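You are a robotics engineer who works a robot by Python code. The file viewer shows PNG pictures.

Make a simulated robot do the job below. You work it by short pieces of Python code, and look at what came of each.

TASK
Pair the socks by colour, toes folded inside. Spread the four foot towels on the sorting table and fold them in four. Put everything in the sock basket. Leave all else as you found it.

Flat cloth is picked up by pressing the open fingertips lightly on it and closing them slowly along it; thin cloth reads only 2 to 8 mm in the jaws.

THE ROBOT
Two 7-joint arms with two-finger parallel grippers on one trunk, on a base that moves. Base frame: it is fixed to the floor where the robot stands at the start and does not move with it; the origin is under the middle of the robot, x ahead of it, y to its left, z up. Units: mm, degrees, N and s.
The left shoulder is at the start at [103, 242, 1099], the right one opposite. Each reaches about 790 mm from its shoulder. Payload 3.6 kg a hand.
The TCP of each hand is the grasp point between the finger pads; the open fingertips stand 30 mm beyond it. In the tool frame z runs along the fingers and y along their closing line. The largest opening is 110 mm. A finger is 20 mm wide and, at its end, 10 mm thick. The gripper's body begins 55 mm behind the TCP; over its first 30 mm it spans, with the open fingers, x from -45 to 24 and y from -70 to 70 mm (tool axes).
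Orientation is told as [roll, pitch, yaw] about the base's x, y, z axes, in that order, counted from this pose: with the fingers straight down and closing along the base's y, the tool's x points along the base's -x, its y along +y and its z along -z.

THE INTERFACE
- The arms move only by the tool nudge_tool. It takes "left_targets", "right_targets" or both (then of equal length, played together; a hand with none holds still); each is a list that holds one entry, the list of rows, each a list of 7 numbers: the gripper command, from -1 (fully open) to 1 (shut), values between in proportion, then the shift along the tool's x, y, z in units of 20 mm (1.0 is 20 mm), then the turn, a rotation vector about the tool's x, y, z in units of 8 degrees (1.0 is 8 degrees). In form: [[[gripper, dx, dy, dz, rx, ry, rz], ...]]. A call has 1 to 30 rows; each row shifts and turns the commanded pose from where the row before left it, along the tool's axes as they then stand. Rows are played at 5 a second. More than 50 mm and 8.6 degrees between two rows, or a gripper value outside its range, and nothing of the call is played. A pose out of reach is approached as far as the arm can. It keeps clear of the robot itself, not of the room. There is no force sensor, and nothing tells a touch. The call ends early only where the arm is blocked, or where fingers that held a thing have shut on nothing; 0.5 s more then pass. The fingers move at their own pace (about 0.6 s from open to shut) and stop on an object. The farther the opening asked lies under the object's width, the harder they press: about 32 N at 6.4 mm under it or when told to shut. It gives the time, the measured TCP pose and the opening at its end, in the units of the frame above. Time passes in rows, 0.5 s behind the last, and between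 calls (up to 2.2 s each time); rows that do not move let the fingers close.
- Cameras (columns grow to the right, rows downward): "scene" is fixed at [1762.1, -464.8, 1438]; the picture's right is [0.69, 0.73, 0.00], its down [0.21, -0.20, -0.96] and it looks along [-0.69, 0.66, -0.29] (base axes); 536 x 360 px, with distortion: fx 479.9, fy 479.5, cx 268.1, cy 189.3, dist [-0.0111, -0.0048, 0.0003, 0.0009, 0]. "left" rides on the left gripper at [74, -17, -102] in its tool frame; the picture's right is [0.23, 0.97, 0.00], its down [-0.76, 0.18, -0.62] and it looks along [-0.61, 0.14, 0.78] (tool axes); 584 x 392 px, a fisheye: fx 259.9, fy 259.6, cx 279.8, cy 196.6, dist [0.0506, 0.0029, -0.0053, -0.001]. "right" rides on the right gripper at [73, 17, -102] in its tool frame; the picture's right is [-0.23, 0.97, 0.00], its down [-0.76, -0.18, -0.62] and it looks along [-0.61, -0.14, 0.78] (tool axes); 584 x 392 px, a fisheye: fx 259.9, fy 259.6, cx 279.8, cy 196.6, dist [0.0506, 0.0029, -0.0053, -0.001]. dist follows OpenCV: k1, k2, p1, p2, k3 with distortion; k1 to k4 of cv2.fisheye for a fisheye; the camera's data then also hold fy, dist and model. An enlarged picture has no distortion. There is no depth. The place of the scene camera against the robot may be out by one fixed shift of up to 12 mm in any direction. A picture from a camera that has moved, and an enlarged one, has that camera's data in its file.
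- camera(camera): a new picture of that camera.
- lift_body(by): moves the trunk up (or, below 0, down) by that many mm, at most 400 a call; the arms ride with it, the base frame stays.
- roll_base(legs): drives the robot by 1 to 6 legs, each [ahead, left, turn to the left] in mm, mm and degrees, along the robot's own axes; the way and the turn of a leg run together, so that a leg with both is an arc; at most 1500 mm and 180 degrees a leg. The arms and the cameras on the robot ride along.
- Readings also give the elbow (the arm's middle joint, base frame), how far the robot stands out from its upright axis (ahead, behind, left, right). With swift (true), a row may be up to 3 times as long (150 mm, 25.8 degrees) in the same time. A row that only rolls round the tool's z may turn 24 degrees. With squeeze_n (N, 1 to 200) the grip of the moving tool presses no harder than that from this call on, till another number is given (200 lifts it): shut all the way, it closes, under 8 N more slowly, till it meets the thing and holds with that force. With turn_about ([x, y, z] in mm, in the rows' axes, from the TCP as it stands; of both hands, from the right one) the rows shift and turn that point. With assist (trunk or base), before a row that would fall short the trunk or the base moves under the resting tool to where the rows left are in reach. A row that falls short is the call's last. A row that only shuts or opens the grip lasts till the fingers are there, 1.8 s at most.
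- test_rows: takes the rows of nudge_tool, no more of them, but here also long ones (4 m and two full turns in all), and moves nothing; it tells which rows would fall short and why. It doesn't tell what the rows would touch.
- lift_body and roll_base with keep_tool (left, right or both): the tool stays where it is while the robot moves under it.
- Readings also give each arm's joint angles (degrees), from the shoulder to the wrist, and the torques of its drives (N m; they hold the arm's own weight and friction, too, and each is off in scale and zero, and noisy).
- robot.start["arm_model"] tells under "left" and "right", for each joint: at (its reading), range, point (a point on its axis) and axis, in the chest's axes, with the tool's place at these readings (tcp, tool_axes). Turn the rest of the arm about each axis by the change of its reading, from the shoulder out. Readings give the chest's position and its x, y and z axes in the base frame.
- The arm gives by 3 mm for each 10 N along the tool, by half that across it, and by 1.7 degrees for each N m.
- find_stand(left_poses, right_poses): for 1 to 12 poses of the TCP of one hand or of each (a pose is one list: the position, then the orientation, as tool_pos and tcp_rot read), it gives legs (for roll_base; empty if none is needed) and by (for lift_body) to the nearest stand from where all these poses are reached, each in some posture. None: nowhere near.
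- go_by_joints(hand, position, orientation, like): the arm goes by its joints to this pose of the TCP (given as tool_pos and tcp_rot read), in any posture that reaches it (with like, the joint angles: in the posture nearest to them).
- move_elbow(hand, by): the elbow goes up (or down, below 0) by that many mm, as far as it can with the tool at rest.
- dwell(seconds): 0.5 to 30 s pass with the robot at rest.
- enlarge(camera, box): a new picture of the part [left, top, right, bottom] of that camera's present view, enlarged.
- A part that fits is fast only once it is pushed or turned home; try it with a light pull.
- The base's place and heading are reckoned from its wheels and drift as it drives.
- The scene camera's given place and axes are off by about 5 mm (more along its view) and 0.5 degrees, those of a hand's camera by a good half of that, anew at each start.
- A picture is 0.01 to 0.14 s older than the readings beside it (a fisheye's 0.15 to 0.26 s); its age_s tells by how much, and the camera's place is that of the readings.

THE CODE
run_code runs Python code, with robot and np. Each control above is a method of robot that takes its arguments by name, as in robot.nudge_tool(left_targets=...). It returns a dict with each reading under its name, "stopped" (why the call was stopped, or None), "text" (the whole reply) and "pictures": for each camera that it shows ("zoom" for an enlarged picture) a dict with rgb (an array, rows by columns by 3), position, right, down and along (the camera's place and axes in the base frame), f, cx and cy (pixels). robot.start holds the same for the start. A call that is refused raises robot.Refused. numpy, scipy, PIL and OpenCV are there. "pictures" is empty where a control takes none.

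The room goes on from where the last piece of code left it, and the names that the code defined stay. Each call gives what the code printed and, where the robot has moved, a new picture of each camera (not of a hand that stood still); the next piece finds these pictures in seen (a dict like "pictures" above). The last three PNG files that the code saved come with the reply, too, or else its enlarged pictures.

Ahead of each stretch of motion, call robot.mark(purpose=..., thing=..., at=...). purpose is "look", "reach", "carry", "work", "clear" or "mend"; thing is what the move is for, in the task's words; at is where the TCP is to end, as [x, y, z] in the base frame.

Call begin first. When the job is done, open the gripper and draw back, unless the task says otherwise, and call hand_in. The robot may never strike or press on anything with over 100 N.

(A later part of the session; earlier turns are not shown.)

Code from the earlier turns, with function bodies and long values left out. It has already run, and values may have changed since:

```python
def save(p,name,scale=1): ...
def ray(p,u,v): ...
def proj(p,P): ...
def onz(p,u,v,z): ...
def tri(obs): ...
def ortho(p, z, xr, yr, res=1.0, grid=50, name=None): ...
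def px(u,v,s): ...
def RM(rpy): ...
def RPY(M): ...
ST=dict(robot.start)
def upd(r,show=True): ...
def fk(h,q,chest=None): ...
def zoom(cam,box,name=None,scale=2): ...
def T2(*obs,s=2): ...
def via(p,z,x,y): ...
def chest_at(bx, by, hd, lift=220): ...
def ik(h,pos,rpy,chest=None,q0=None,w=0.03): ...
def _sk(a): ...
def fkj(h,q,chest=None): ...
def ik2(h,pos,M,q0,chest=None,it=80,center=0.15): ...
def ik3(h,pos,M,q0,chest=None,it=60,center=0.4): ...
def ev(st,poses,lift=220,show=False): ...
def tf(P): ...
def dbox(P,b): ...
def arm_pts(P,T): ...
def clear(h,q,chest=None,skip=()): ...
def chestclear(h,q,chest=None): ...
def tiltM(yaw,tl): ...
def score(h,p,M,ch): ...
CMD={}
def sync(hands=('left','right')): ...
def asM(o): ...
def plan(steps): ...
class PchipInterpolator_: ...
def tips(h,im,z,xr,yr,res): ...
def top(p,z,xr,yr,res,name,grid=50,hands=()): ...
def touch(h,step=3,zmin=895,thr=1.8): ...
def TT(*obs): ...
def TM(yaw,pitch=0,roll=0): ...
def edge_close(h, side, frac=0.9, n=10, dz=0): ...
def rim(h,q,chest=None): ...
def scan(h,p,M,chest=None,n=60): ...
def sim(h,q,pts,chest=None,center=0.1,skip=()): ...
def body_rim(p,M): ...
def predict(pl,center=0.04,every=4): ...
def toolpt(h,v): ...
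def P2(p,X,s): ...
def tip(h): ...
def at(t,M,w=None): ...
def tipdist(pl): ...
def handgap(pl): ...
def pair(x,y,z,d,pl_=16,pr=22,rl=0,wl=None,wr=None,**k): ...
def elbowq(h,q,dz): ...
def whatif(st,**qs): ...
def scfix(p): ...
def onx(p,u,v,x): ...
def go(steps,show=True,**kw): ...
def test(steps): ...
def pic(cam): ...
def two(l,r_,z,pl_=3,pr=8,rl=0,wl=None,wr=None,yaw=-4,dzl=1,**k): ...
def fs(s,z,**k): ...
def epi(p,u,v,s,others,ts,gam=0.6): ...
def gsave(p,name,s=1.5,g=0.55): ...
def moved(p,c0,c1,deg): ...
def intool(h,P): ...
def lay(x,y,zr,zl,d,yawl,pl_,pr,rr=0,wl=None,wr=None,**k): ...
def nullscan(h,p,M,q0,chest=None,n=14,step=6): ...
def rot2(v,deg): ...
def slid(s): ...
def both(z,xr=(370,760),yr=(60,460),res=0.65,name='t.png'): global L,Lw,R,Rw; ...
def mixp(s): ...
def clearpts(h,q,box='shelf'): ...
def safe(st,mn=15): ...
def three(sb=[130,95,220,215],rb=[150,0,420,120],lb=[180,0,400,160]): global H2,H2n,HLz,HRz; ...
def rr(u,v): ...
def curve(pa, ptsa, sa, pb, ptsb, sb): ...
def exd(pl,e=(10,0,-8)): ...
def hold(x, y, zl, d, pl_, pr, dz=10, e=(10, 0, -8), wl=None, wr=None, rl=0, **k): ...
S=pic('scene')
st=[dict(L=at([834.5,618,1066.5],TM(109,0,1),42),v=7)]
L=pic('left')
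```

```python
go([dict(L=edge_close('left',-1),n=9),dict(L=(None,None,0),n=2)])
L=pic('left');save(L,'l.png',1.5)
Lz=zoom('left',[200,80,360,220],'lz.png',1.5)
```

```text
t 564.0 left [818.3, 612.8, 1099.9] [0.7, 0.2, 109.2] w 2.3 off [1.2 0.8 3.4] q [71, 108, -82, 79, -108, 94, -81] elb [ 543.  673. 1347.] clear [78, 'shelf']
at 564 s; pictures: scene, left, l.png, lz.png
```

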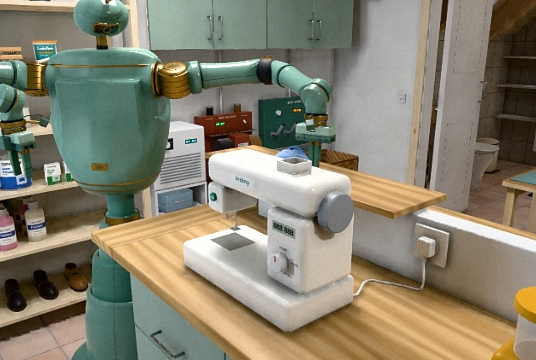

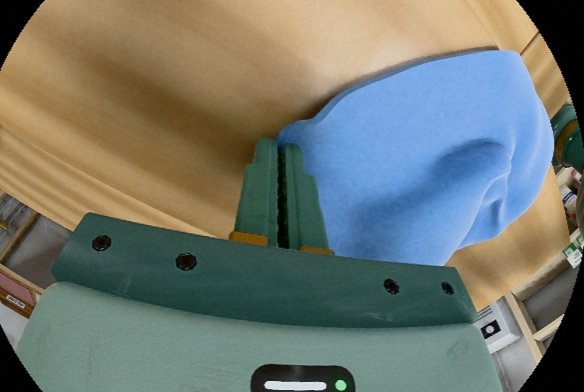

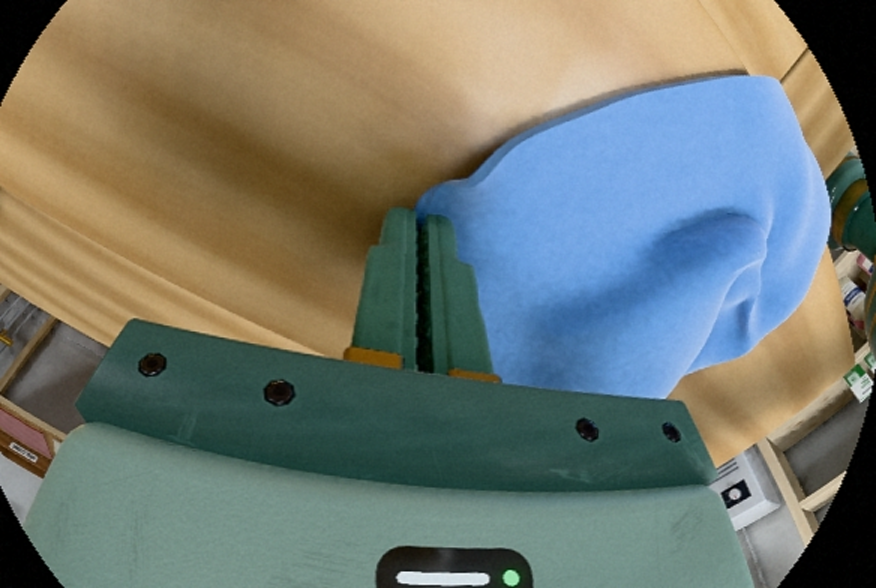

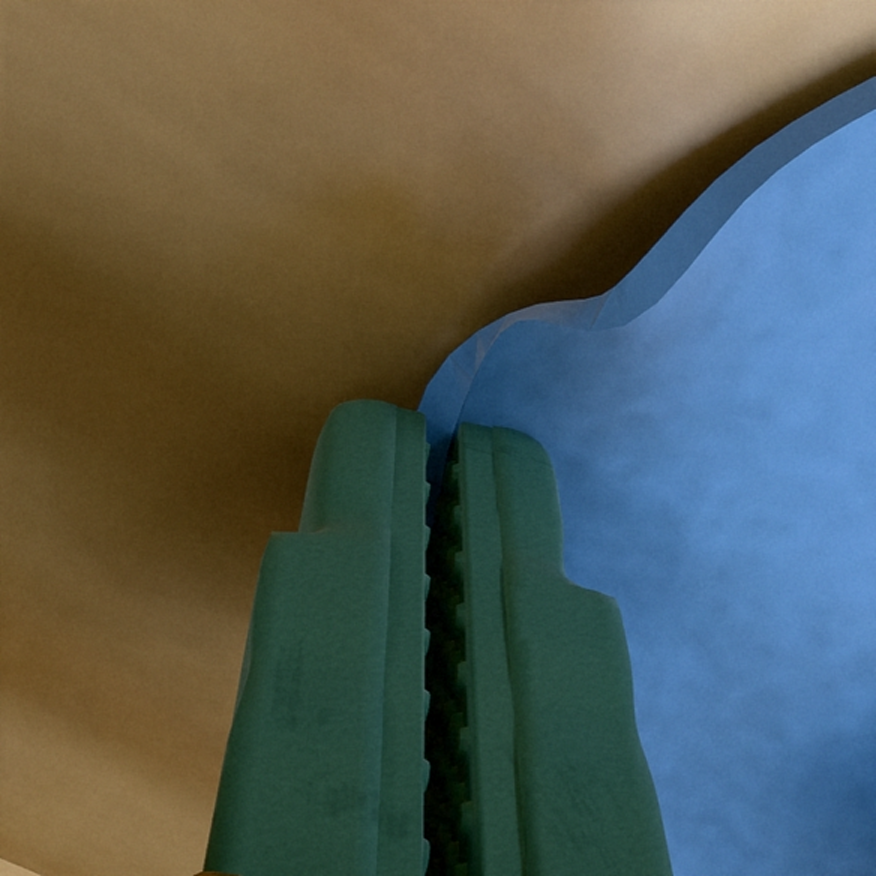

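```python
robot.mark(purpose='carry',thing='blue foot towel',at=[590,280,1270])
st=[dict(L=at([812,608,1110],TM(109,0,1),0),v=14)]
go(st)
print(ST['left_width'])
st=[dict(L=at([790,595,1190],TM(107,0,0),0),v=26),dict(L=at([715,530,1330],TM(104,0,0),0),v=32),dict(L=at([625,360,1335],TM(101,0,0),0),v=32),dict(L=at([590,280,1250],TM(100,0,0),0),v=26)]
ok=safe(st)
L=pic('left');save(L,'l.png',1.5)
```

```text
t 565.2 left [813.3, 609.2, 1141.6] [0.9, 0.2, 109.1] w 2.3 off [0.8 1.  1.6] q [68, 110, -74, 82, -111, 101, -83] elb [ 535.  677. 1359.] clear [119, 'shelf']
2.3
left rows 22 clear (117, 'shelf', 0) chest 154 margin 14 err 0.0 end q [-11 114  37 130 -94 110 -18] elb [ 602.  569. 1452.]
every row is in reach
at 565 s; pictures: scene, left, l.png
```

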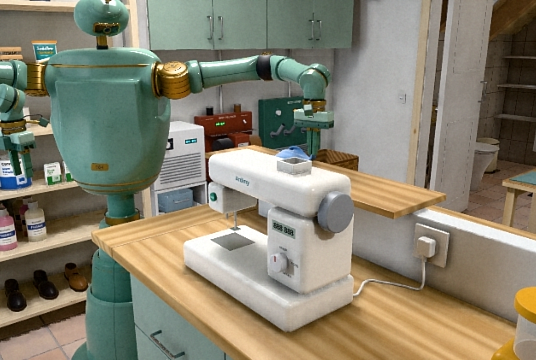

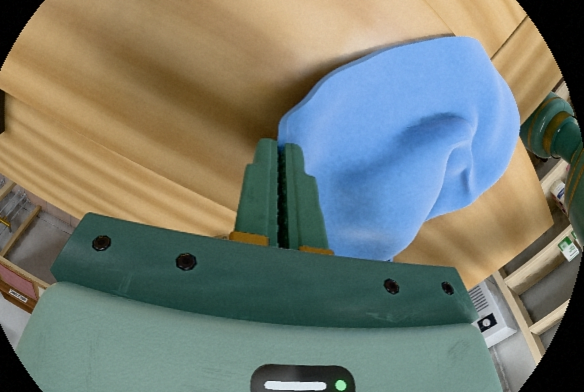

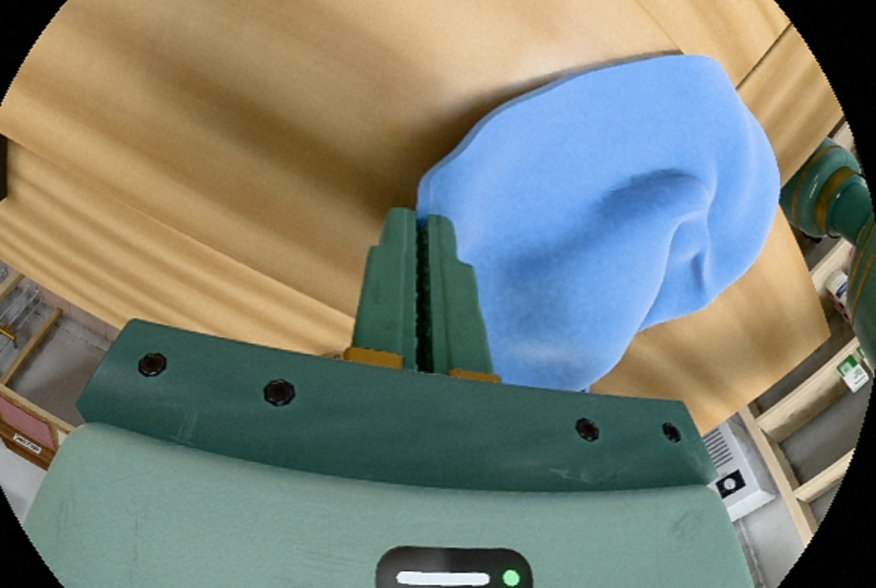

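```python
go(st)
L=pic('left');save(L,'l.png',1.5)
S=zoom('scene',[110,60,290,260],'s.png',2)
```

```text
t 570.2 left [591.1, 281.3, 1281.4] [0.2, -0.1, 100.2] w 2.3 off [1.1 1.3 1.4] q [-8, 115, 34, 130, -92, 109, -19] elb [ 598.  570. 1458.] clear [205, 'shelf']
at 571 s; pictures: scene, left, l.png, s.png
```

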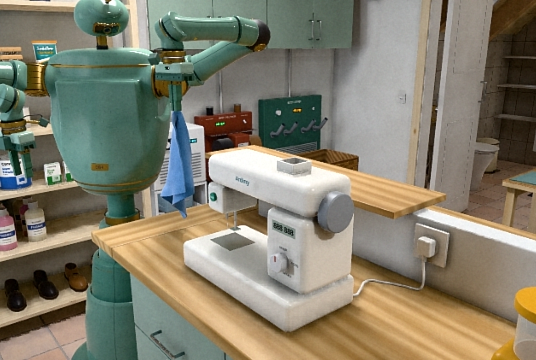

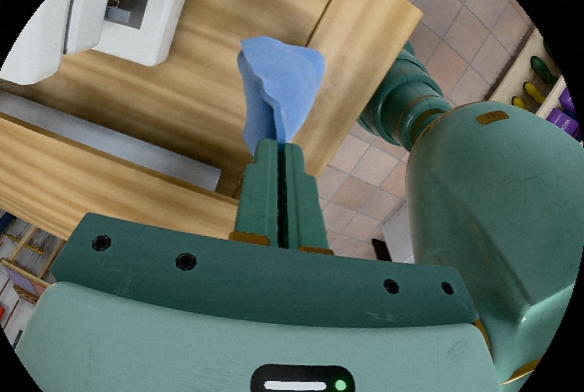

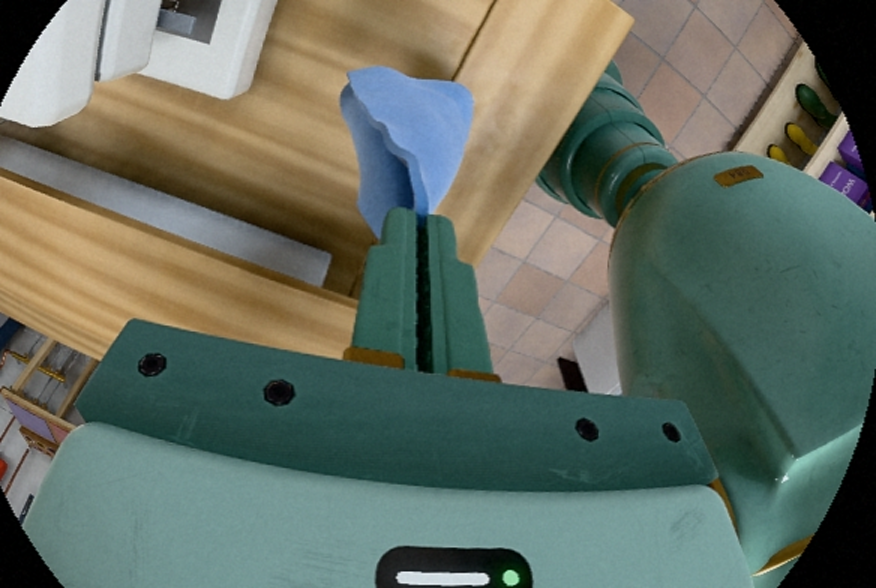

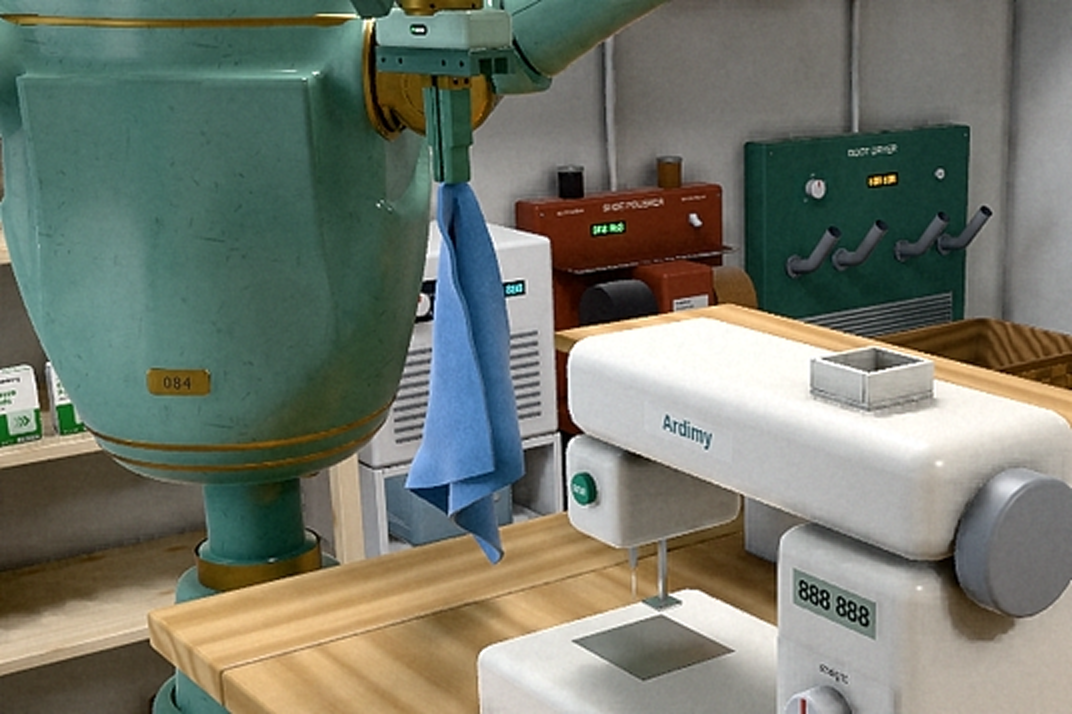

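```python
robot.mark(purpose='carry',thing='blue foot towel',at=[590,280,1280])
r=robot.roll_base(legs=[[0,0,43.1]],keep_tool='left');upd(r);sync()
print(ST['robot x, y, heading'],ST['chest position'],CMD['left']['w'],CMD['right']['w'])
L=pic('left');save(L,'l.png',1.5)
R=pic('right');save(R,'r.png',1.5)
S=zoom('scene',[110,60,290,260],'s.png',2)
```

```text
t 574.7 stopped: None
  left [591.1, 273.3, 1281.3] [0.3, 0.2, 99.1] w 2.3 elb [524.1, 551.0, 1520.9] q [-35, 146, 54, 109, -78, 91, -27]
  right [423.4, 9.5, 1092.2] [-0.2, 3.4, -50.8] w 45.8 elb [263.2, -217.0, 1373.0] q [108, 38, -114, 123, -109, 84, -96]
[160.6, 275.6, -24.2] [178.1, 272.8, 1319.0] 0.0 44.0
at 576 s; pictures: scene, right, left, l.png, r.png, s.png
```

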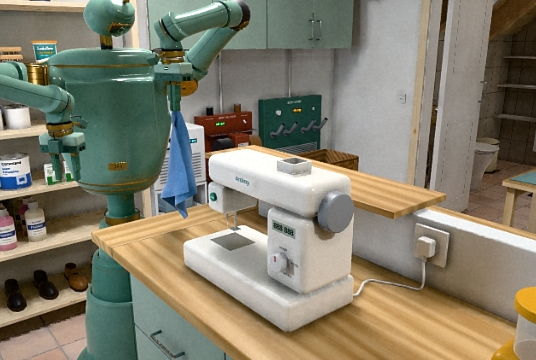

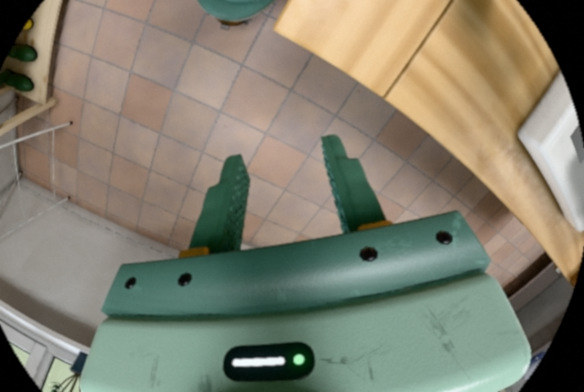

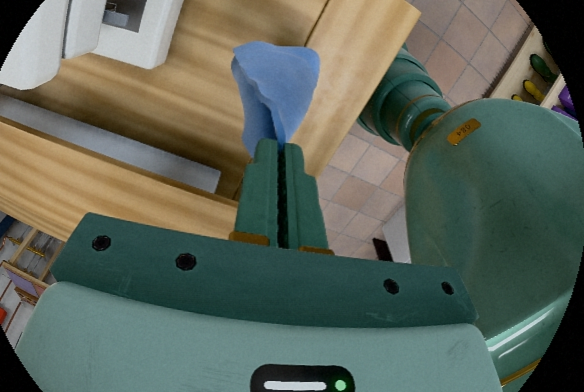

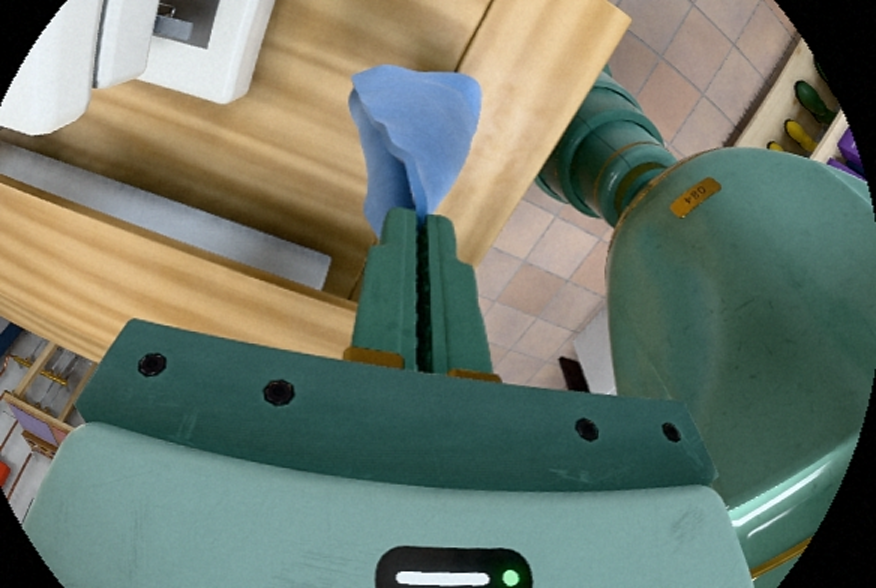

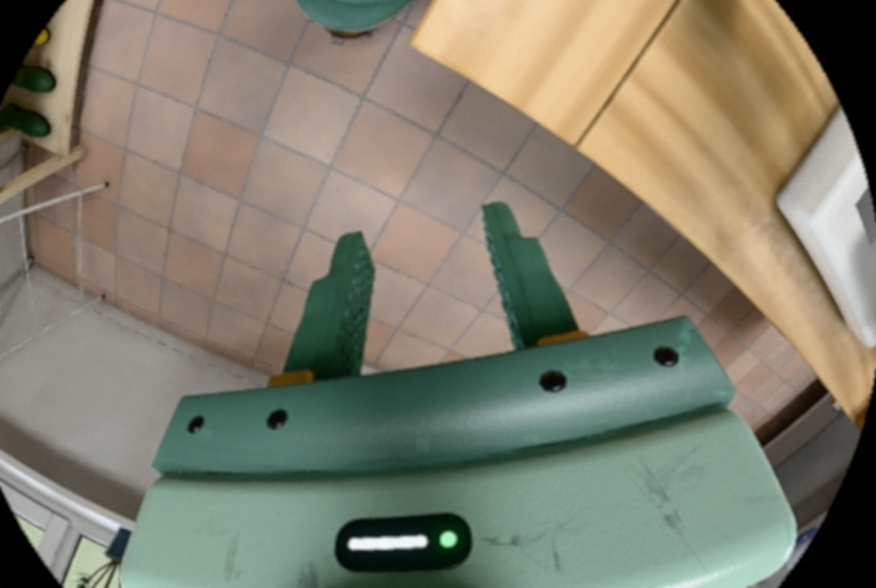

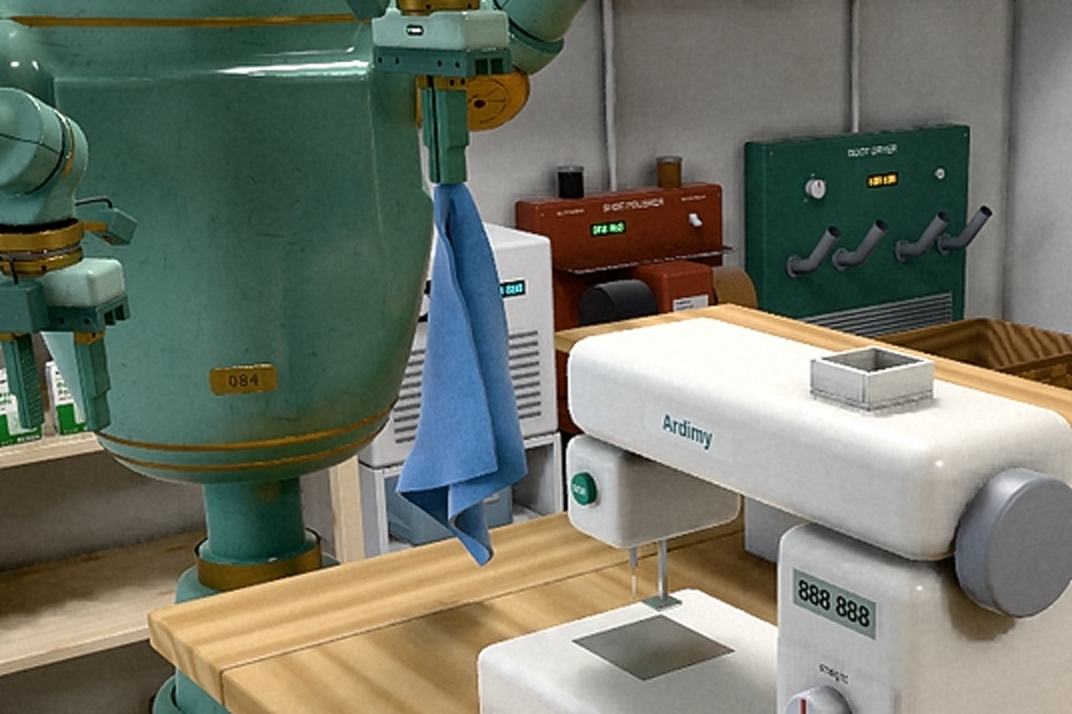

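```python
print(r['text'][:900])
am=robot.start['arm_model']['left']
print([j['range'] for j in am['joints']] if 'joints' in am else am)
q=ST['left_joint angles']
for dz in (-60,-120,-180,-240,-300):
    qq=elbowq('left',q,dz);P,T,A=fkj('left',qq);print(dz,np.round(qq),P[3].round())
```

```text
time_s: 574.7
left_tool_pos: [591.1, 273.3, 1281.3]
left_tcp_rot: [0.3, 0.2, 99.1]
left_width: 2.3
left_joint angles: [-35.2, 146.3, 53.5, 109.2, -77.9, 91.1, -27.1]
left_joint torques: [9.01, 0.71, 4.36, -3.29, -0.05, -0.11, -0.06]
left_elbow: [524.1, 551.0, 1520.9]
right_tool_pos: [423.4, 9.5, 1092.2]
right_tcp_rot: [-0.2, 3.4, -50.8]
right_width: 45.8
right_joint angles: [107.9, 37.9, -114.0, 123.1, -108.7, 83.5, -95.9]
right_joint torques: [11.05, -0.17, 5.3, -0.48, -0.01, -0.04, 0.1]
right_elbow: [263.2, -217.0, 1373.0]
trunk travel left (down, up): [-432.0, 331.0]
robot x, y, heading: [160.6, 275.6, -24.2]
stands out: [480.0, 320.0, 470.0, 480.0]
chest position: [178.1, 272.8, 1319.0]
chest axes: [[0.9119, -0.4066, -0.0555], [0.4072, 0.9133, -0.0002], [0.0508, -0.0224, 0.9985]]
cut short: leg 1
{'at': [121.77, -14.74, 66.44, 112.35, 10.0, 137.06, 22.01], 'range': [[-66.0, 170.0], [-23.0, 147.0], [-147.0, 147.0], [2.0, 144.0], [-164.0, 164.0], [-164.0, 164.0], [-172.0, 172.0]], 'point': [[19.3, 173.6, 0.2], [19.3, 241.6, 0.2], [96.2, 217.8, 47.9], [275.3, 188.0, 172.7], [267.5, 275.5, 213.1], [204.0, 455.0, 259.0], [217.0, 455.3, 205.5]], 'axis': [[0.0, -1.0, -0.0001], [-0.5271, -0.0001, 0.8498], [-0.8219, 0.2545, -0.5097], [-0.5695, -0.3867, 0.7253], [0.3241, -0.9166, -0.2341], [-0.4372, -0.8035, 0.4041], [-0.2355, -0.0056, 0.9719]], 'slides': [False, False, False, False, False, False, False], 'tcp': [248.8, 456.1, 74.3], 'tool_axes': [[-0.9719, 0.0065, -0.2355], [0.005, 1.0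, 0.007], [0.2355, 0.0056, -0.9719]]}
(h, p, M, q0, chest=None, n=14, step=6)
-60 [-51. 140.  74. 109. -96. 108. -26.] [ 561.  562. 1463.]
-120 [ -66.  139.   93.  109. -113.  125.  -30.] [ 585.  557. 1410.]
-180 [ -66.  139.   93.  109. -113.  125.  -30.] [ 585.  557. 1410.]
-240 [ -66.  139.   93.  109. -113.  125.  -30.] [ 585.  557. 1410.]
-300 [ -66.  139.   93.  109. -113.  125.  -30.] [ 585.  557. 1410.]
at 576 s; pictures: none, as the robot has not moved
```

```python
Sz=zoom('scene',[140,100,220,225]);gsave(Sz,'h2.png',2,1)
Lz=zoom('left',[200,20,360,170]);gsave(Lz,'hl.png',1.5,1.0)
print(proj(Sz,toolpt('left',[0,0,30]))*2,proj(scfix(Sz),toolpt('left',[0,0,30]))*2, Sz['rgb'].shape)
p=np.array(ST['left_tool_pos'])
for yaw in (99,50,10,-20):
  for q0 in ([145,34,-126,109,-78,91,-27],[110,40,-100,109,-100,100,-27]):
    q0=np.array(q0,float);q0[6]+=yaw-99 if False else 0
    q,e,mg,P=ik3('left',p,TM(yaw,0,0),q0,it=80)
    print(yaw,q.round(),round(e,1),round(mg),P[3].round())
```

```text
[494.78705046  61.26666169] [512.98555121  54.18881574] (357, 536, 3)
99 [ 122.   41.  -98.  109. -104.  115.  -28.] 0.0 35 [ 573.  560. 1439.]
99 [ 121.   41.  -95.  109. -106.  117.  -28.] 0.0 35 [ 576.  560. 1433.]
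50 [ 122.   41.  -98.  109. -104.  115.  -77.] 0.0 35 [ 573.  560. 1440.]
50 [ 121.   41.  -96.  109. -105.  117.  -77.] 0.0 35 [ 576.  560. 1434.]
10 [ 123.   41.  -98.  109. -103.  115. -116.] 0.0 35 [ 572.  561. 1441.]
10 [ 121.   41.  -96.  109. -105.  116. -117.] 0.0 35 [ 575.  560. 1436.]
-20 [ 125.   41. -100.  109. -101.  113. -146.] 0.0 26 [ 570.  561. 1447.]
-20 [ 124.   41.  -99.  109. -102.  114. -146.] 0.0 26 [ 571.  561. 1444.]
at 576 s; pictures: h2.png, hl.png
```

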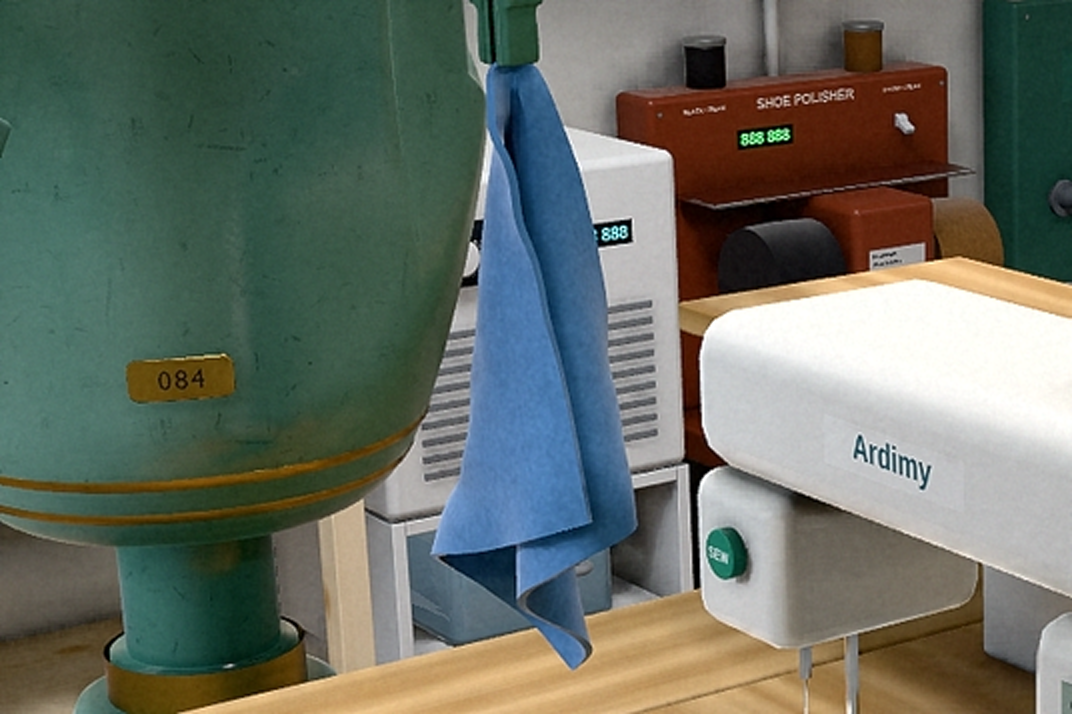

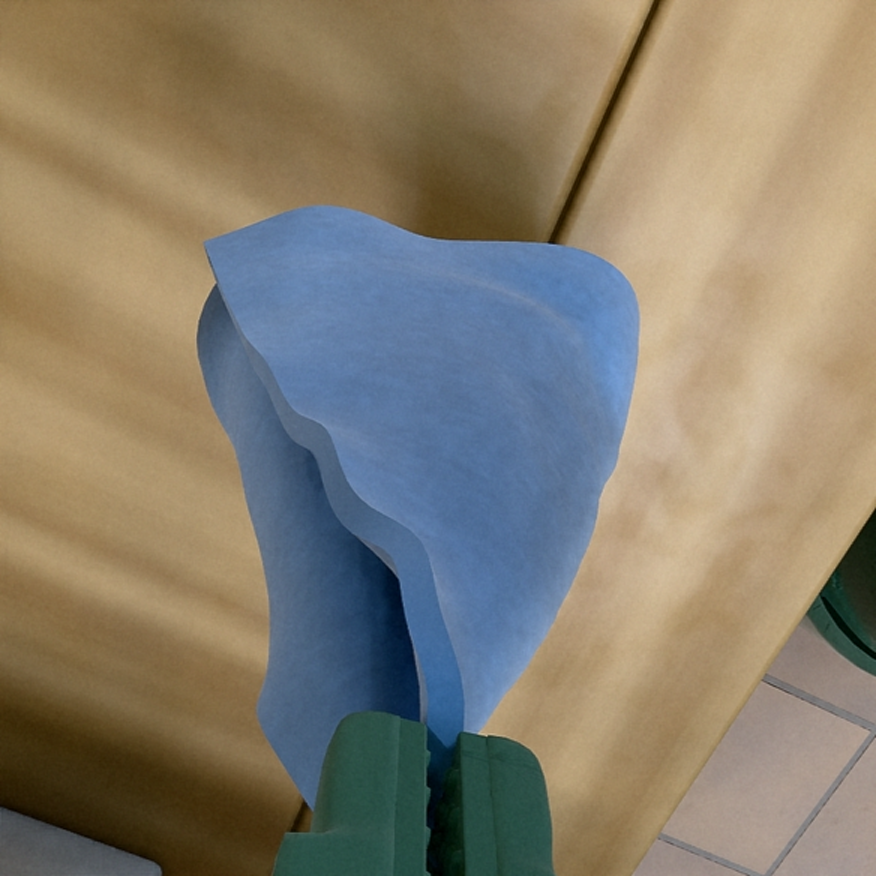

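```python
Sn=scfix(Sz)
print(TT((Lz,205,243,1.5),(Sn,592,522,2)))
curve(Lz,[(205,243),(250,340),(310,425),(390,530)],1.5,Sn,[(592,522),(562,390),(535,260),(505,160),(490,90)],2)
curve(Lz,[(320,207),(440,240),(570,246),(635,300)],1.5,Sn,[(592,522),(520,543),(440,556),(432,552)],2)
```

```text
(array([ 656.9,  262.8, 1026.6]), [1.2, 1.2])
(205, 243) (array([ 650.2,  252. , 1096.6]), [0.0, 0.0])
(250, 340) (array([ 629.1,  237.1, 1228. ]), [0.0, 0.0])
(310, 425) (array([ 619.9,  241.4, 1234.9]), [0.0, 0.0])
(390, 530) (array([ 607.1,  249. , 1234.8]), [0.0, 0.0])
(320, 207) (array([ 633.3,  246.7, 1016.7]), [0.0, 0.0])
(440, 240) (array([ 601.3,  242.9, 1005.1]), [0.0, 0.0])
(570, 246) (array([566.7, 231.7, 994.7]), [0.0, 0.0])
(635, 300) (array([542.7, 237.1, 989.1]), [0.1, 0.1])
at 576 s; pictures: none, as the robot has not moved
```

```python
q0=np.array(ST['left_joint angles'])
for tgt,yaw in (([570,275,1275],0),([600,400,1300],40),([640,480,1350],60)):
    q1,e,mg,P=ik3('left',np.array(tgt,float),TM(yaw,0,0),[122,41,-98,109,-104,115,-120],it=80)
    print(tgt,q1.round(),e,mg)
    for s in np.linspace(0,1,9):
        q=q0+(q1-q0)*s;P,T,A=fkj('left',q);print('  ',round(s,2),P[7].round(),T[:,2].round(2),P[3].round(),round(clear('left',q)[0]))
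```

```text
[570, 275, 1275] [ 120.   41.  -95.  114. -104.  116. -122.] 3.4731678907438474e-09 30.193875389246557
   0.0 [ 590.  274. 1282.] [-0. -0. -1.] [ 523.  552. 1521.] 218
   0.12 [ 643.  388. 1327.] [ 0.11 -0.06 -0.99] [ 469.  644. 1524.] 218
   0.25 [ 654.  480. 1331.] [ 0.13 -0.18 -0.98] [ 426.  718. 1482.] 218
   0.38 [ 650.  519. 1301.] [ 0.08 -0.35 -0.93] [ 412.  760. 1413.] 218
   0.5 [ 645.  497. 1265.] [-0.02 -0.49 -0.87] [ 434.  765. 1344.] 212
   0.62 [ 637.  433. 1248.] [-0.15 -0.54 -0.83] [ 482.  736. 1302.] 177
   0.75 [ 615.  358. 1251.] [-0.24 -0.46 -0.85] [ 537.  683. 1305.] 171
   0.88 [ 587.  301. 1262.] [-0.21 -0.26 -0.94] [ 575.  621. 1353.] 207
   1.0 [ 570.  275. 1275.] [-0. -0. -1.] [ 576.  562. 1432.] 218
[600, 400, 1300] [ 128.   63.  -97.  118. -112.  130. -106.] 4.69194910442334e-09 26.410437654652497
   0.0 [ 590.  274. 1282.] [-0. -0. -1.] [ 523.  552. 1521.] 218
   0.12 [ 638.  388. 1331.] [ 0.12  0.   -0.99] [ 465.  634. 1535.] 218
   0.25 [ 644.  487. 1347.] [ 0.15 -0.06 -0.99] [ 414.  706. 1506.] 218
   0.38 [ 633.  545. 1327.] [ 0.12 -0.19 -0.98] [ 388.  754. 1449.] 218
   0.5 [ 625.  550. 1293.] [ 0.05 -0.32 -0.95] [ 394.  775. 1386.] 218
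   0.62 [ 622.  515. 1269.] [-0.05 -0.39 -0.92] [ 428.  768. 1339.] 210
   0.75 [ 617.  464. 1265.] [-0.12 -0.36 -0.92] [ 475.  741. 1326.] 199
   0.88 [ 608.  421. 1277.] [-0.12 -0.22 -0.97] [ 515.  705. 1353.] 210
   1.0 [ 600.  400. 1300.] [-0. -0. -1.] [ 530.  670. 1411.] 218
[640, 480, 1350] [ 145.   68. -111.  105. -122.  145. -115.] 1.4534024695003612e-09 18.864761016074283
   0.0 [ 590.  274. 1282.] [-0. -0. -1.] [ 523.  552. 1521.] 218
   0.12 [ 646.  399. 1344.] [ 0.15  0.03 -0.99] [ 457.  635. 1540.] 218
   0.25 [ 650.  515. 1369.] [ 0.19 -0.02 -0.98] [ 400.  708. 1512.] 218
   0.38 [ 636.  587. 1348.] [ 0.16 -0.15 -0.98] [ 370.  758. 1452.] 218
   0.5 [ 631.  602. 1310.] [ 0.08 -0.29 -0.95] [ 375.  780. 1387.] 218
   0.62 [ 636.  574. 1283.] [-0.02 -0.37 -0.93] [ 410.  776. 1341.] 213
   0.75 [ 642.  528. 1283.] [-0.09 -0.34 -0.94] [ 456.  753. 1333.] 204
   0.88 [ 644.  491. 1308.] [-0.09 -0.2  -0.97] [ 491.  725. 1364.] 214
   1.0 [ 640.  480. 1350.] [-0. -0. -1.] [ 495.  702. 1423.] 218
at 576 s; pictures: none, as the robot has not moved
```

```python
robot.mark(purpose='mend',thing='blue foot towel (left arm out of its shoulder limit)',at=[575,285,1280])
done=False
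for tgt,yaw in (([575,280,1280],5),([580,315,1285],5),([585,350,1295],5)):
    q1,e,mg,P=ik3('left',np.array(tgt,float),TM(yaw,0,0),[122,41,-98,109,-104,115,-120],it=80)
    try:
        r=robot.go_by_joints(hand='left',position=tgt,orientation=[0,0,yaw],like=[float(x) for x in q1]);upd(r);sync(('left',));done=True;print(tgt);break
    except robot.Refused as e:
        print('refused',tgt,e)
L=pic('left');save(L,'l.png',1.5)
S=zoom('scene',[110,60,290,260],'s.png',2)
```

```text
refused [575, 280, 1280] it found no way there; nothing moved
refused [580, 315, 1285] it found no way there; nothing moved
refused [585, 350, 1295] it found no way there; nothing moved
at 576 s; pictures: scene, l.png, s.png
```

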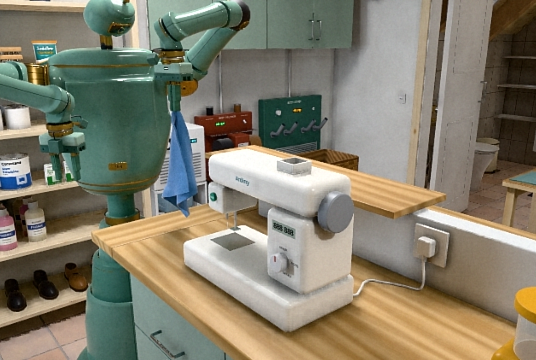

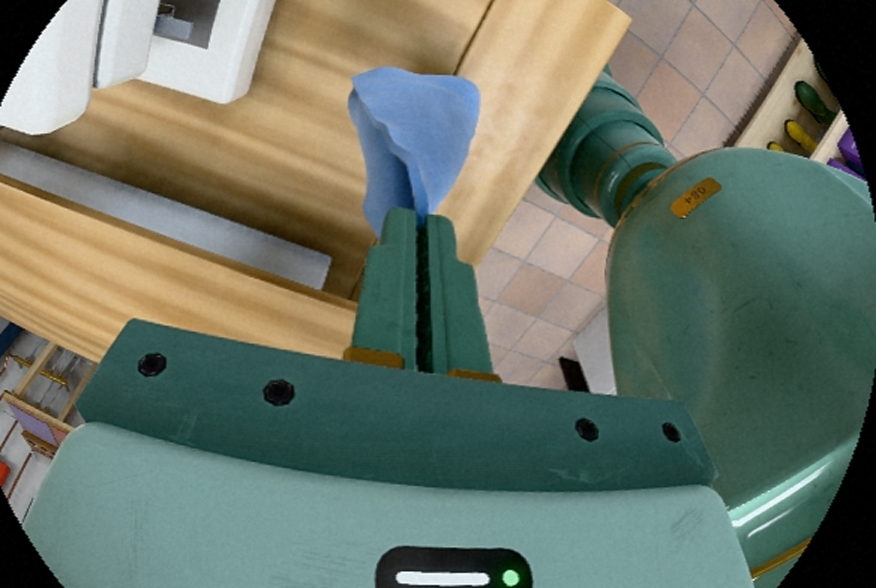

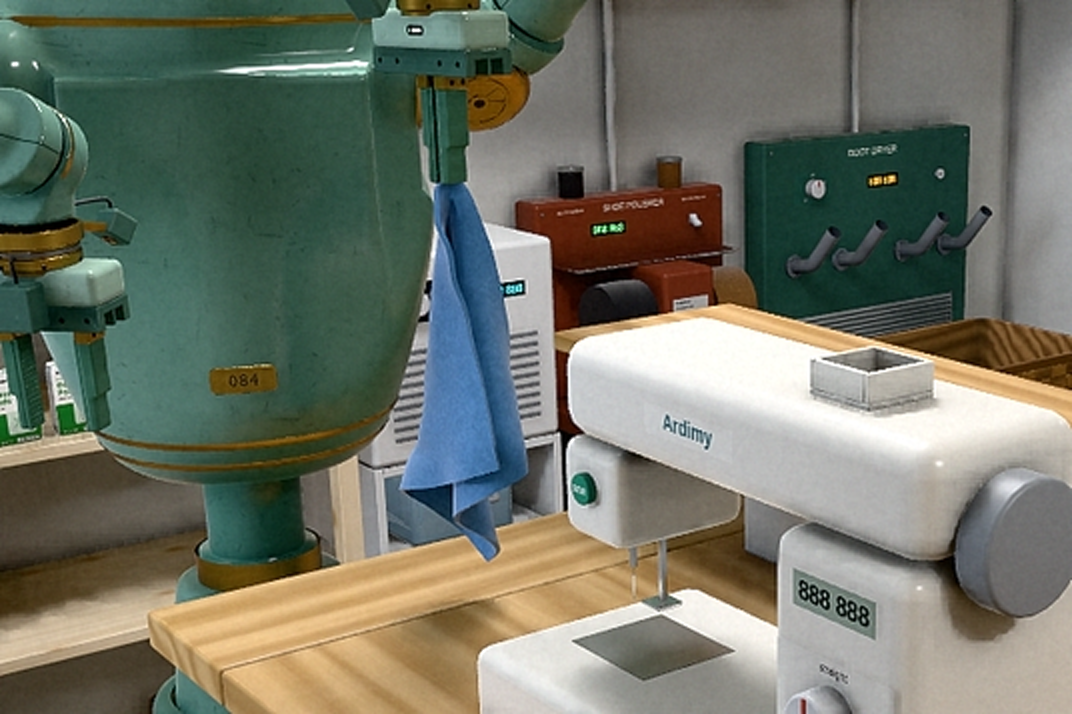

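```python
q0=np.array(ST['left_joint angles']);p0=np.array(ST['left_tool_pos'])
def dev(q1,p1):
    d=0;zm=1e9;ym=0;tilt=0
    for s in np.linspace(0,1,21):
        P,T,A=fkj('left',q0+(q1-q0)*s);x=P[7];u=p1-p0;t=np.clip((x-p0)@u/max(u@u,1e-6),0,1);d=max(d,np.linalg.norm(x-p0-t*u));zm=min(zm,x[2]);ym=max(ym,x[1]);tilt=max(tilt,np.degrees(np.arccos(-T[2,2])))
    return round(d),round(min(p0[2],p1[2])-zm),round(ym),round(tilt)
for tgt in ([575,280,1280],[620,300,1280],[660,300,1280],[600,350,1300],[620,400,1300],[620,440,1330]):
    tgt=np.array(tgt,float)
    q1,e,mg,P=ik3('left',tgt,TM(5,0,0),[122,41,-98,109,-104,115,-120],it=80)
    for d in (-40,-20,0,20,35):
        # slide in the null space by changing q1
        q=q1.copy()
        for _ in range(60):
            P,T,A=fkj('left',q);J=np.vstack([np.cross(A,P[7]-P[:7]).T,A.T*200]);n=np.linalg.svd(J)[2][-1]
            er_=q1[0]+d-q[0]
            if abs(er_)<1: break
            q=ik3('left',tgt,TM(5,0,0),q+n*np.sign(n[0]*er_)*2,it=4,center=0)[0]
        print(tgt,q.round(),fkj('left',q)[0][3].round(),dev(q,tgt))
```

```text
code220:5: RuntimeWarning: invalid value encountered in arccos
  P,T,A=fkj('left',q0+(q1-q0)*s);x=P[7];u=p1-p0;t=np.clip((x-p0)@u/max(u@u,1e-6),0,1);d=max(d,np.linalg.norm(x-p0-t*u));zm=min(zm,x[2]);ym=max(ym,x[1]);tilt=max(tilt,np.degrees(np.arccos(-T[2,2])))
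[ 575.  280. 1280.] [  92.   37.  -59.  113. -153.  164. -147.] [ 604.  530. 1328.] (280, 55, 551, 19)
[ 575.  280. 1280.] [ 101.   40.  -71.  113. -129.  142. -130.] [ 597.  549. 1365.] (263, 44, 533, 25)
[ 575.  280. 1280.] [ 121.   42.  -95.  113. -105.  117. -119.] [ 574.  567. 1433.] (253, 31, 522, 34)
[ 575.  280. 1280.] [ 140.   38. -118.  113.  -85.   97. -117.] [ 536.  565. 1500.] (245, 22, 511, 43)
[ 575.  280. 1280.] [ 155.   28. -139.  113.  -65.   80. -123.] [ 486.  541. 1559.] (232, 15, 496, 54)
[ 620.  300. 1280.] [  93.   41.  -60.  107. -155.  164. -157.] [ 600.  553. 1330.] (269, 55, 567, 17)
[ 620.  300. 1280.] [ 102.   44.  -73.  107. -131.  142. -140.] [ 592.  569. 1366.] (253, 48, 550, 23)
[ 620.  300. 1280.] [ 122.   45.  -98.  107. -107.  118. -129.] [ 570.  582. 1430.] (242, 40, 538, 33)
[ 620.  300. 1280.] [ 141.   40. -124.  107.  -86.   98. -127.] [ 535.  575. 1497.] (230, 37, 525, 43)
[ 620.  300. 1280.] [ 156.   27. -147.  107.  -62.   79. -133.] [ 485.  539. 1561.] (210, 34, 504, 55)
[ 660.  300. 1280.] [  93.   40.  -62.   98. -160.  164. -166.] [ 601.  548. 1332.] (284, 62, 583, 17)
[ 660.  300. 1280.] [ 102.   43.  -75.   98. -136.  143. -149.] [ 594.  562. 1365.] (267, 56, 566, 23)
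[ 660.  300. 1280.] [ 122.   43. -102.   98. -108.  117. -137.] [ 573.  573. 1432.] (251, 53, 551, 34)
[ 660.  300. 1280.] [ 141.   36. -130.   98.  -83.   96. -135.] [ 536.  560. 1503.] (234, 53, 533, 45)
[ 660.  300. 1280.] [ 151.   27. -147.   98.  -64.   83. -139.] [ 503.  530. 1548.] (217, 55, 516, 54)
[ 600.  350. 1300.] [  97.   50.  -60.  114. -149.  164. -158.] [ 584.  600. 1346.] (214, 28, 561, 15)
[ 600.  350. 1300.] [ 107.   53.  -73.  114. -127.  145. -142.] [ 573.  615. 1377.] (201, 23, 548, 21)
[ 600.  350. 1300.] [ 127.   54.  -98.  114. -107.  124. -133.] [ 550.  629. 1429.] (194, 21, 539, 29)
[ 600.  350. 1300.] [ 146.   49. -122.  114.  -90.  106. -130.] [ 518.  627. 1486.] (186, 21, 531, 37)
[ 600.  350. 1300.] [ 161.   39. -144.  114.  -72.   89. -133.] [ 475.  605. 1544.] (172, 21, 516, 47)
[ 620.  400. 1300.] [  98.   59.  -62.  113. -148.  164. -166.] [ 562.  645. 1347.] (175, 20, 575, 12)
[ 620.  400. 1300.] [ 111.   62.  -78.  113. -128.  145. -152.] [ 550.  657. 1377.] (165, 19, 564, 18)
[ 620.  400. 1300.] [ 130.   61. -102.  113. -111.  128. -144.] [ 530.  666. 1418.] (160, 23, 560, 25)
[ 620.  400. 1300.] [ 149.   57. -126.  113.  -96.  112. -140.] [ 505.  664. 1466.] (153, 27, 552, 33)
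[ 620.  400. 1300.] [ 164.   48. -147.  113.  -81.   97. -141.] [ 473.  648. 1518.] (139, 32, 536, 42)
[ 620.  440. 1330.] [ 111.   66.  -72.  112. -143.  164. -172.] [ 536.  676. 1375.] (149, -1, 588, 12)
[ 620.  440. 1330.] [ 121.   66.  -84.  112. -130.  152. -163.] [ 527.  682. 1391.] (143, -1, 582, 17)
[ 620.  440. 1330.] [ 141.   65. -108.  112. -113.  135. -155.] [ 507.  689. 1426.] (137, 6, 576, 24)
[ 620.  440. 1330.] [ 160.   60. -134.  112.  -98.  119. -150.] [ 479.  688. 1470.] (128, 15, 566, 33)
[ 620.  440. 1330.] [ 169.   54. -147.  112.  -88.  110. -150.] [ 458.  679. 1502.] (119, 20, 554, 38)
at 576 s; pictures: none, as the robot has not moved
```

```python
done=False
for tgt,yaw in (([595,375,1300],5),([600,410,1310],5),([600,450,1330],5),([600,450,1330],60)):
    q1,e,mg,P=ik3('left',np.array(tgt,float),TM(yaw,0,0),[130,58,-102,113,-108,124,-135],it=80)
    print(q1.round(),dev(q1,np.array(tgt,float)))
    robot.mark(purpose='mend',thing='blue foot towel (left arm out of its shoulder limit)',at=tgt)
    try:
        r=robot.go_by_joints(hand='left',position=tgt,orientation=[0,0,yaw],like=[float(x) for x in q1]);upd(r);sync(('left',));done=True;print(tgt);break
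    except robot.Refused as e:
        print('refused',tgt,e)
L=pic('left');save(L,'l.png',1.5)
S=zoom('scene',[110,60,290,260],'s.png',2)
```

```text
[ 128.   58.  -98.  117. -108.  126. -136.] (173, 18, 544, 27)
refused [595, 375, 1300] it found no way there; nothing moved
[ 133.   64. -101.  117. -111.  131. -144.] (150, 12, 557, 24)
refused [600, 410, 1310] it found no way there; nothing moved
[ 142.   68. -107.  116. -114.  138. -154.] (127, 1, 575, 23)
refused [600, 450, 1330] it found no way there; nothing moved
[ 138.   69. -102.  116. -117.  141. -100.] (127, -1, 576, 22)
refused [600, 450, 1330] it found no way there; nothing moved
at 576 s; pictures: scene, l.png, s.png
```

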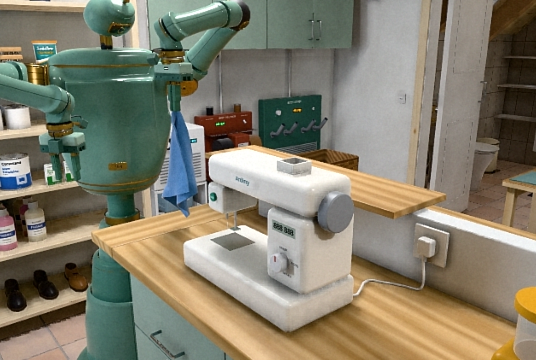

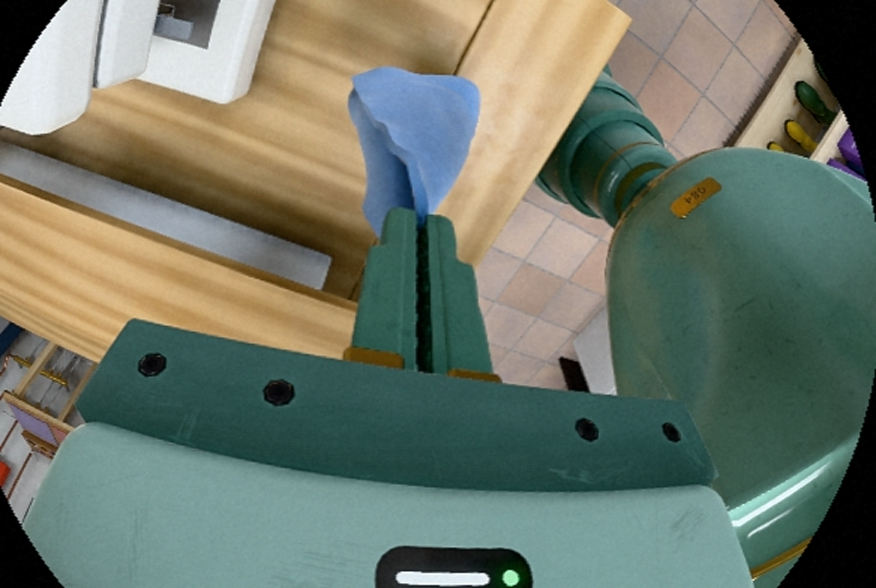

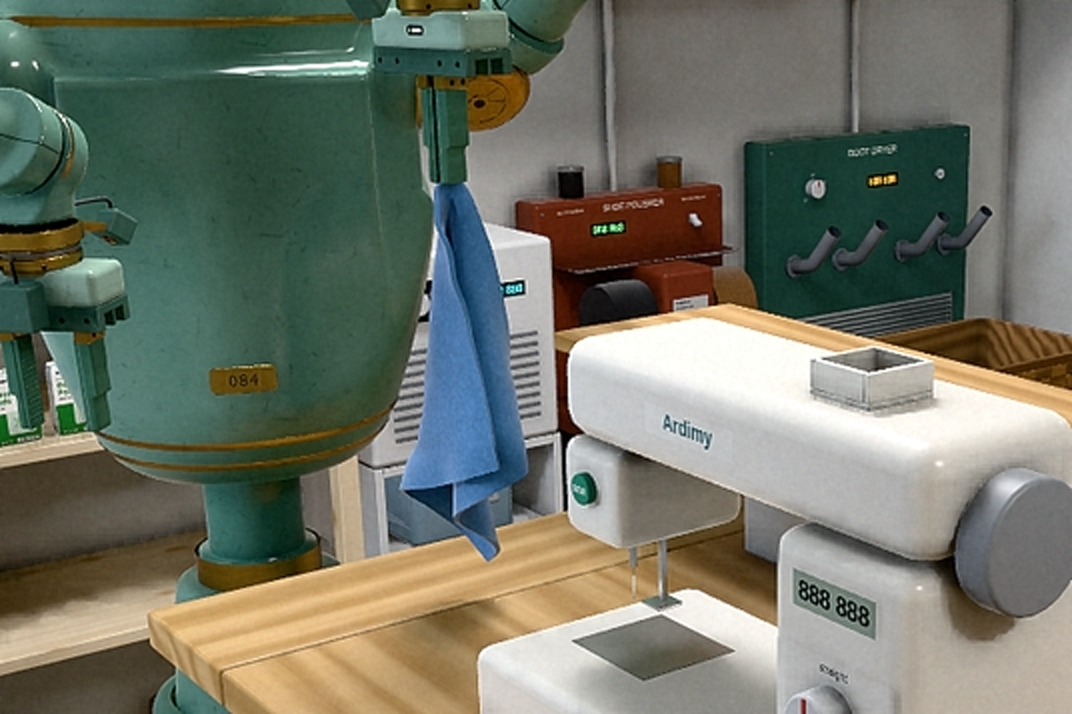

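```python
def slide(q,tgt,M,q1w):
    q=q.copy()
    for _ in range(120):
        P,T,A=fkj('left',q);J=np.vstack([np.cross(A,P[7]-P[:7]).T,A.T*200]);n=np.linalg.svd(J)[2][-1]
        er_=q1w-q[0]
        if abs(er_)<1: break
        q=ik3('left',tgt,M,q+n*np.sign(n[0]*er_)*2,it=4,center=0)[0]
    return q
for tgt,M in (([580,300,1300],(100,45)),([570,330,1300],(100,60)),([570,330,1300],(110,75)),([560,360,1320],(110,80))):
    tgt=np.array(tgt,float);Mm=TM(*M)
    q1,e,mg,P=ik3('left',tgt,Mm,[122,60,-98,109,-104,60,-20],it=80)
    for w in (90,120,150):
        q=slide(q1,tgt,Mm,w)
        print(tgt,M,q.round(),fkj('left',q)[0][3].round(),dev(q,tgt))
    q1,e,mg,P=ik3('left',tgt,Mm,q0,it=80,center=0.02);print('   same branch',q1.round(),P[3].round())
```

```text
[ 580.  300. 1300.] (100, 45) [  91.   72.  -61.  133. -100.   77.  -13.] [ 523.  699. 1328.] (197, -1, 484, 45)
[ 580.  300. 1300.] (100, 45) [120.  74. -93. 133. -91.  66. -12.] [ 507.  710. 1369.] (219, -1, 505, 48)
[ 580.  300. 1300.] (100, 45) [ 149.   71. -126.  133.  -82.   55.  -12.] [ 488.  713. 1413.] (231, -1, 518, 52)
   same branch [-33. 109.  57. 133. -83.  56. -12.] [ 490.  713. 1409.]
[ 570.  330. 1300.] (100, 60) [ 90.  89. -68. 140. -83.  49. -18.] [ 449.  758. 1327.] (162, -1, 473, 60)
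[ 570.  330. 1300.] (100, 60) [120.  89. -98. 140. -83.  49. -18.] [ 448.  758. 1329.] (195, -1, 509, 60)
[ 570.  330. 1300.] (100, 60) [ 150.   89. -128.  140.  -83.   48.  -18.] [ 448.  758. 1330.] (223, -1, 540, 60)
   same branch [-32.  91.  54. 140. -83.  48. -18.] [ 448.  758. 1330.]
[ 570.  330. 1300.] (110, 75) [ 90.  96. -78. 144. -86.  24.  -8.] [ 420.  772. 1324.] (173, -1, 475, 74)
[ 570.  330. 1300.] (110, 75) [ 120.   96. -106.  144.  -89.   28.   -7.] [ 423.  771. 1309.] (211, 1, 520, 74)
[ 570.  330. 1300.] (110, 75) [ 149.   98. -134.  144.  -92.   32.   -7.] [ 426.  768. 1290.] (246, 9, 559, 74)
   same branch [-28.  82.  44. 144. -93.  33.  -7.] [ 426.  768. 1287.]
[ 560.  360. 1320.] (110, 80) [ 90. 105. -77. 144. -54.  22. -38.] [ 374.  788. 1327.] (126, -1, 462, 79)
[ 560.  360. 1320.] (110, 80) [ 120.  105. -103.  144.  -69.   30.  -28.] [ 381.  785. 1289.] (174, -1, 515, 79)
[ 560.  360. 1320.] (110, 80) [ 149.  108. -127.  144.  -81.   40.  -23.] [ 392.  774. 1245.] (221, -1, 569, 79)
   same branch [-22.  69.  46. 144. -85.  45. -22.] [ 397.  767. 1226.]
at 576 s; pictures: none, as the robot has not moved
```

```python
done=False
for tgt,M,w in (([600,340,1320],(105,55),90),([610,360,1340],(110,55),85),([600,380,1360],(110,60),80)):
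    tgt=np.array(tgt,float);Mm=TM(*M)
    q1,e,mg,P=ik3('left',tgt,Mm,[100,80,-75,130,-90,55,-20],it=80,center=0.05)
    q=slide(q1,tgt,Mm,w);print(q.round(),fkj('left',q)[0][3].round(),dev(q,tgt))
    robot.mark(purpose='mend',thing='blue foot towel (left arm out of its shoulder limit)',at=tgt.tolist())
    try:
        r=robot.go_by_joints(hand='left',position=tgt.tolist(),orientation=[0,M[1],M[0]],like=[float(x) for x in q]);upd(r);sync(('left',));done=True;print(tgt);break
    except robot.Refused as e:
        print('refused',tgt,e)
if done:
    L=pic('left');save(L,'l.png',1.5)
    S=zoom('scene',[110,60,290,260],'s.png',2)
```

```text
[ 90.  85. -61. 134. -90.  63. -16.] [ 468.  746. 1329.] (152, -1, 483, 55)
t 580.7 stopped: None
  left [600.4, 339.8, 1319.9] [-0.1, 55.0, 105.1] w 2.3 elb [473.8, 742.0, 1316.0] q [66, 83, -35, 134, -93, 66, -15]
  right [423.2, 9.4, 1092.2] [-0.1, 3.4, -50.9] w 45.8 elb [263.0, -216.0, 1374.1] q [108, 38, -114, 123, -109, 83, -96]
[ 600.  340. 1320.]
at 581 s; pictures: scene, left, l.png, s.png
```

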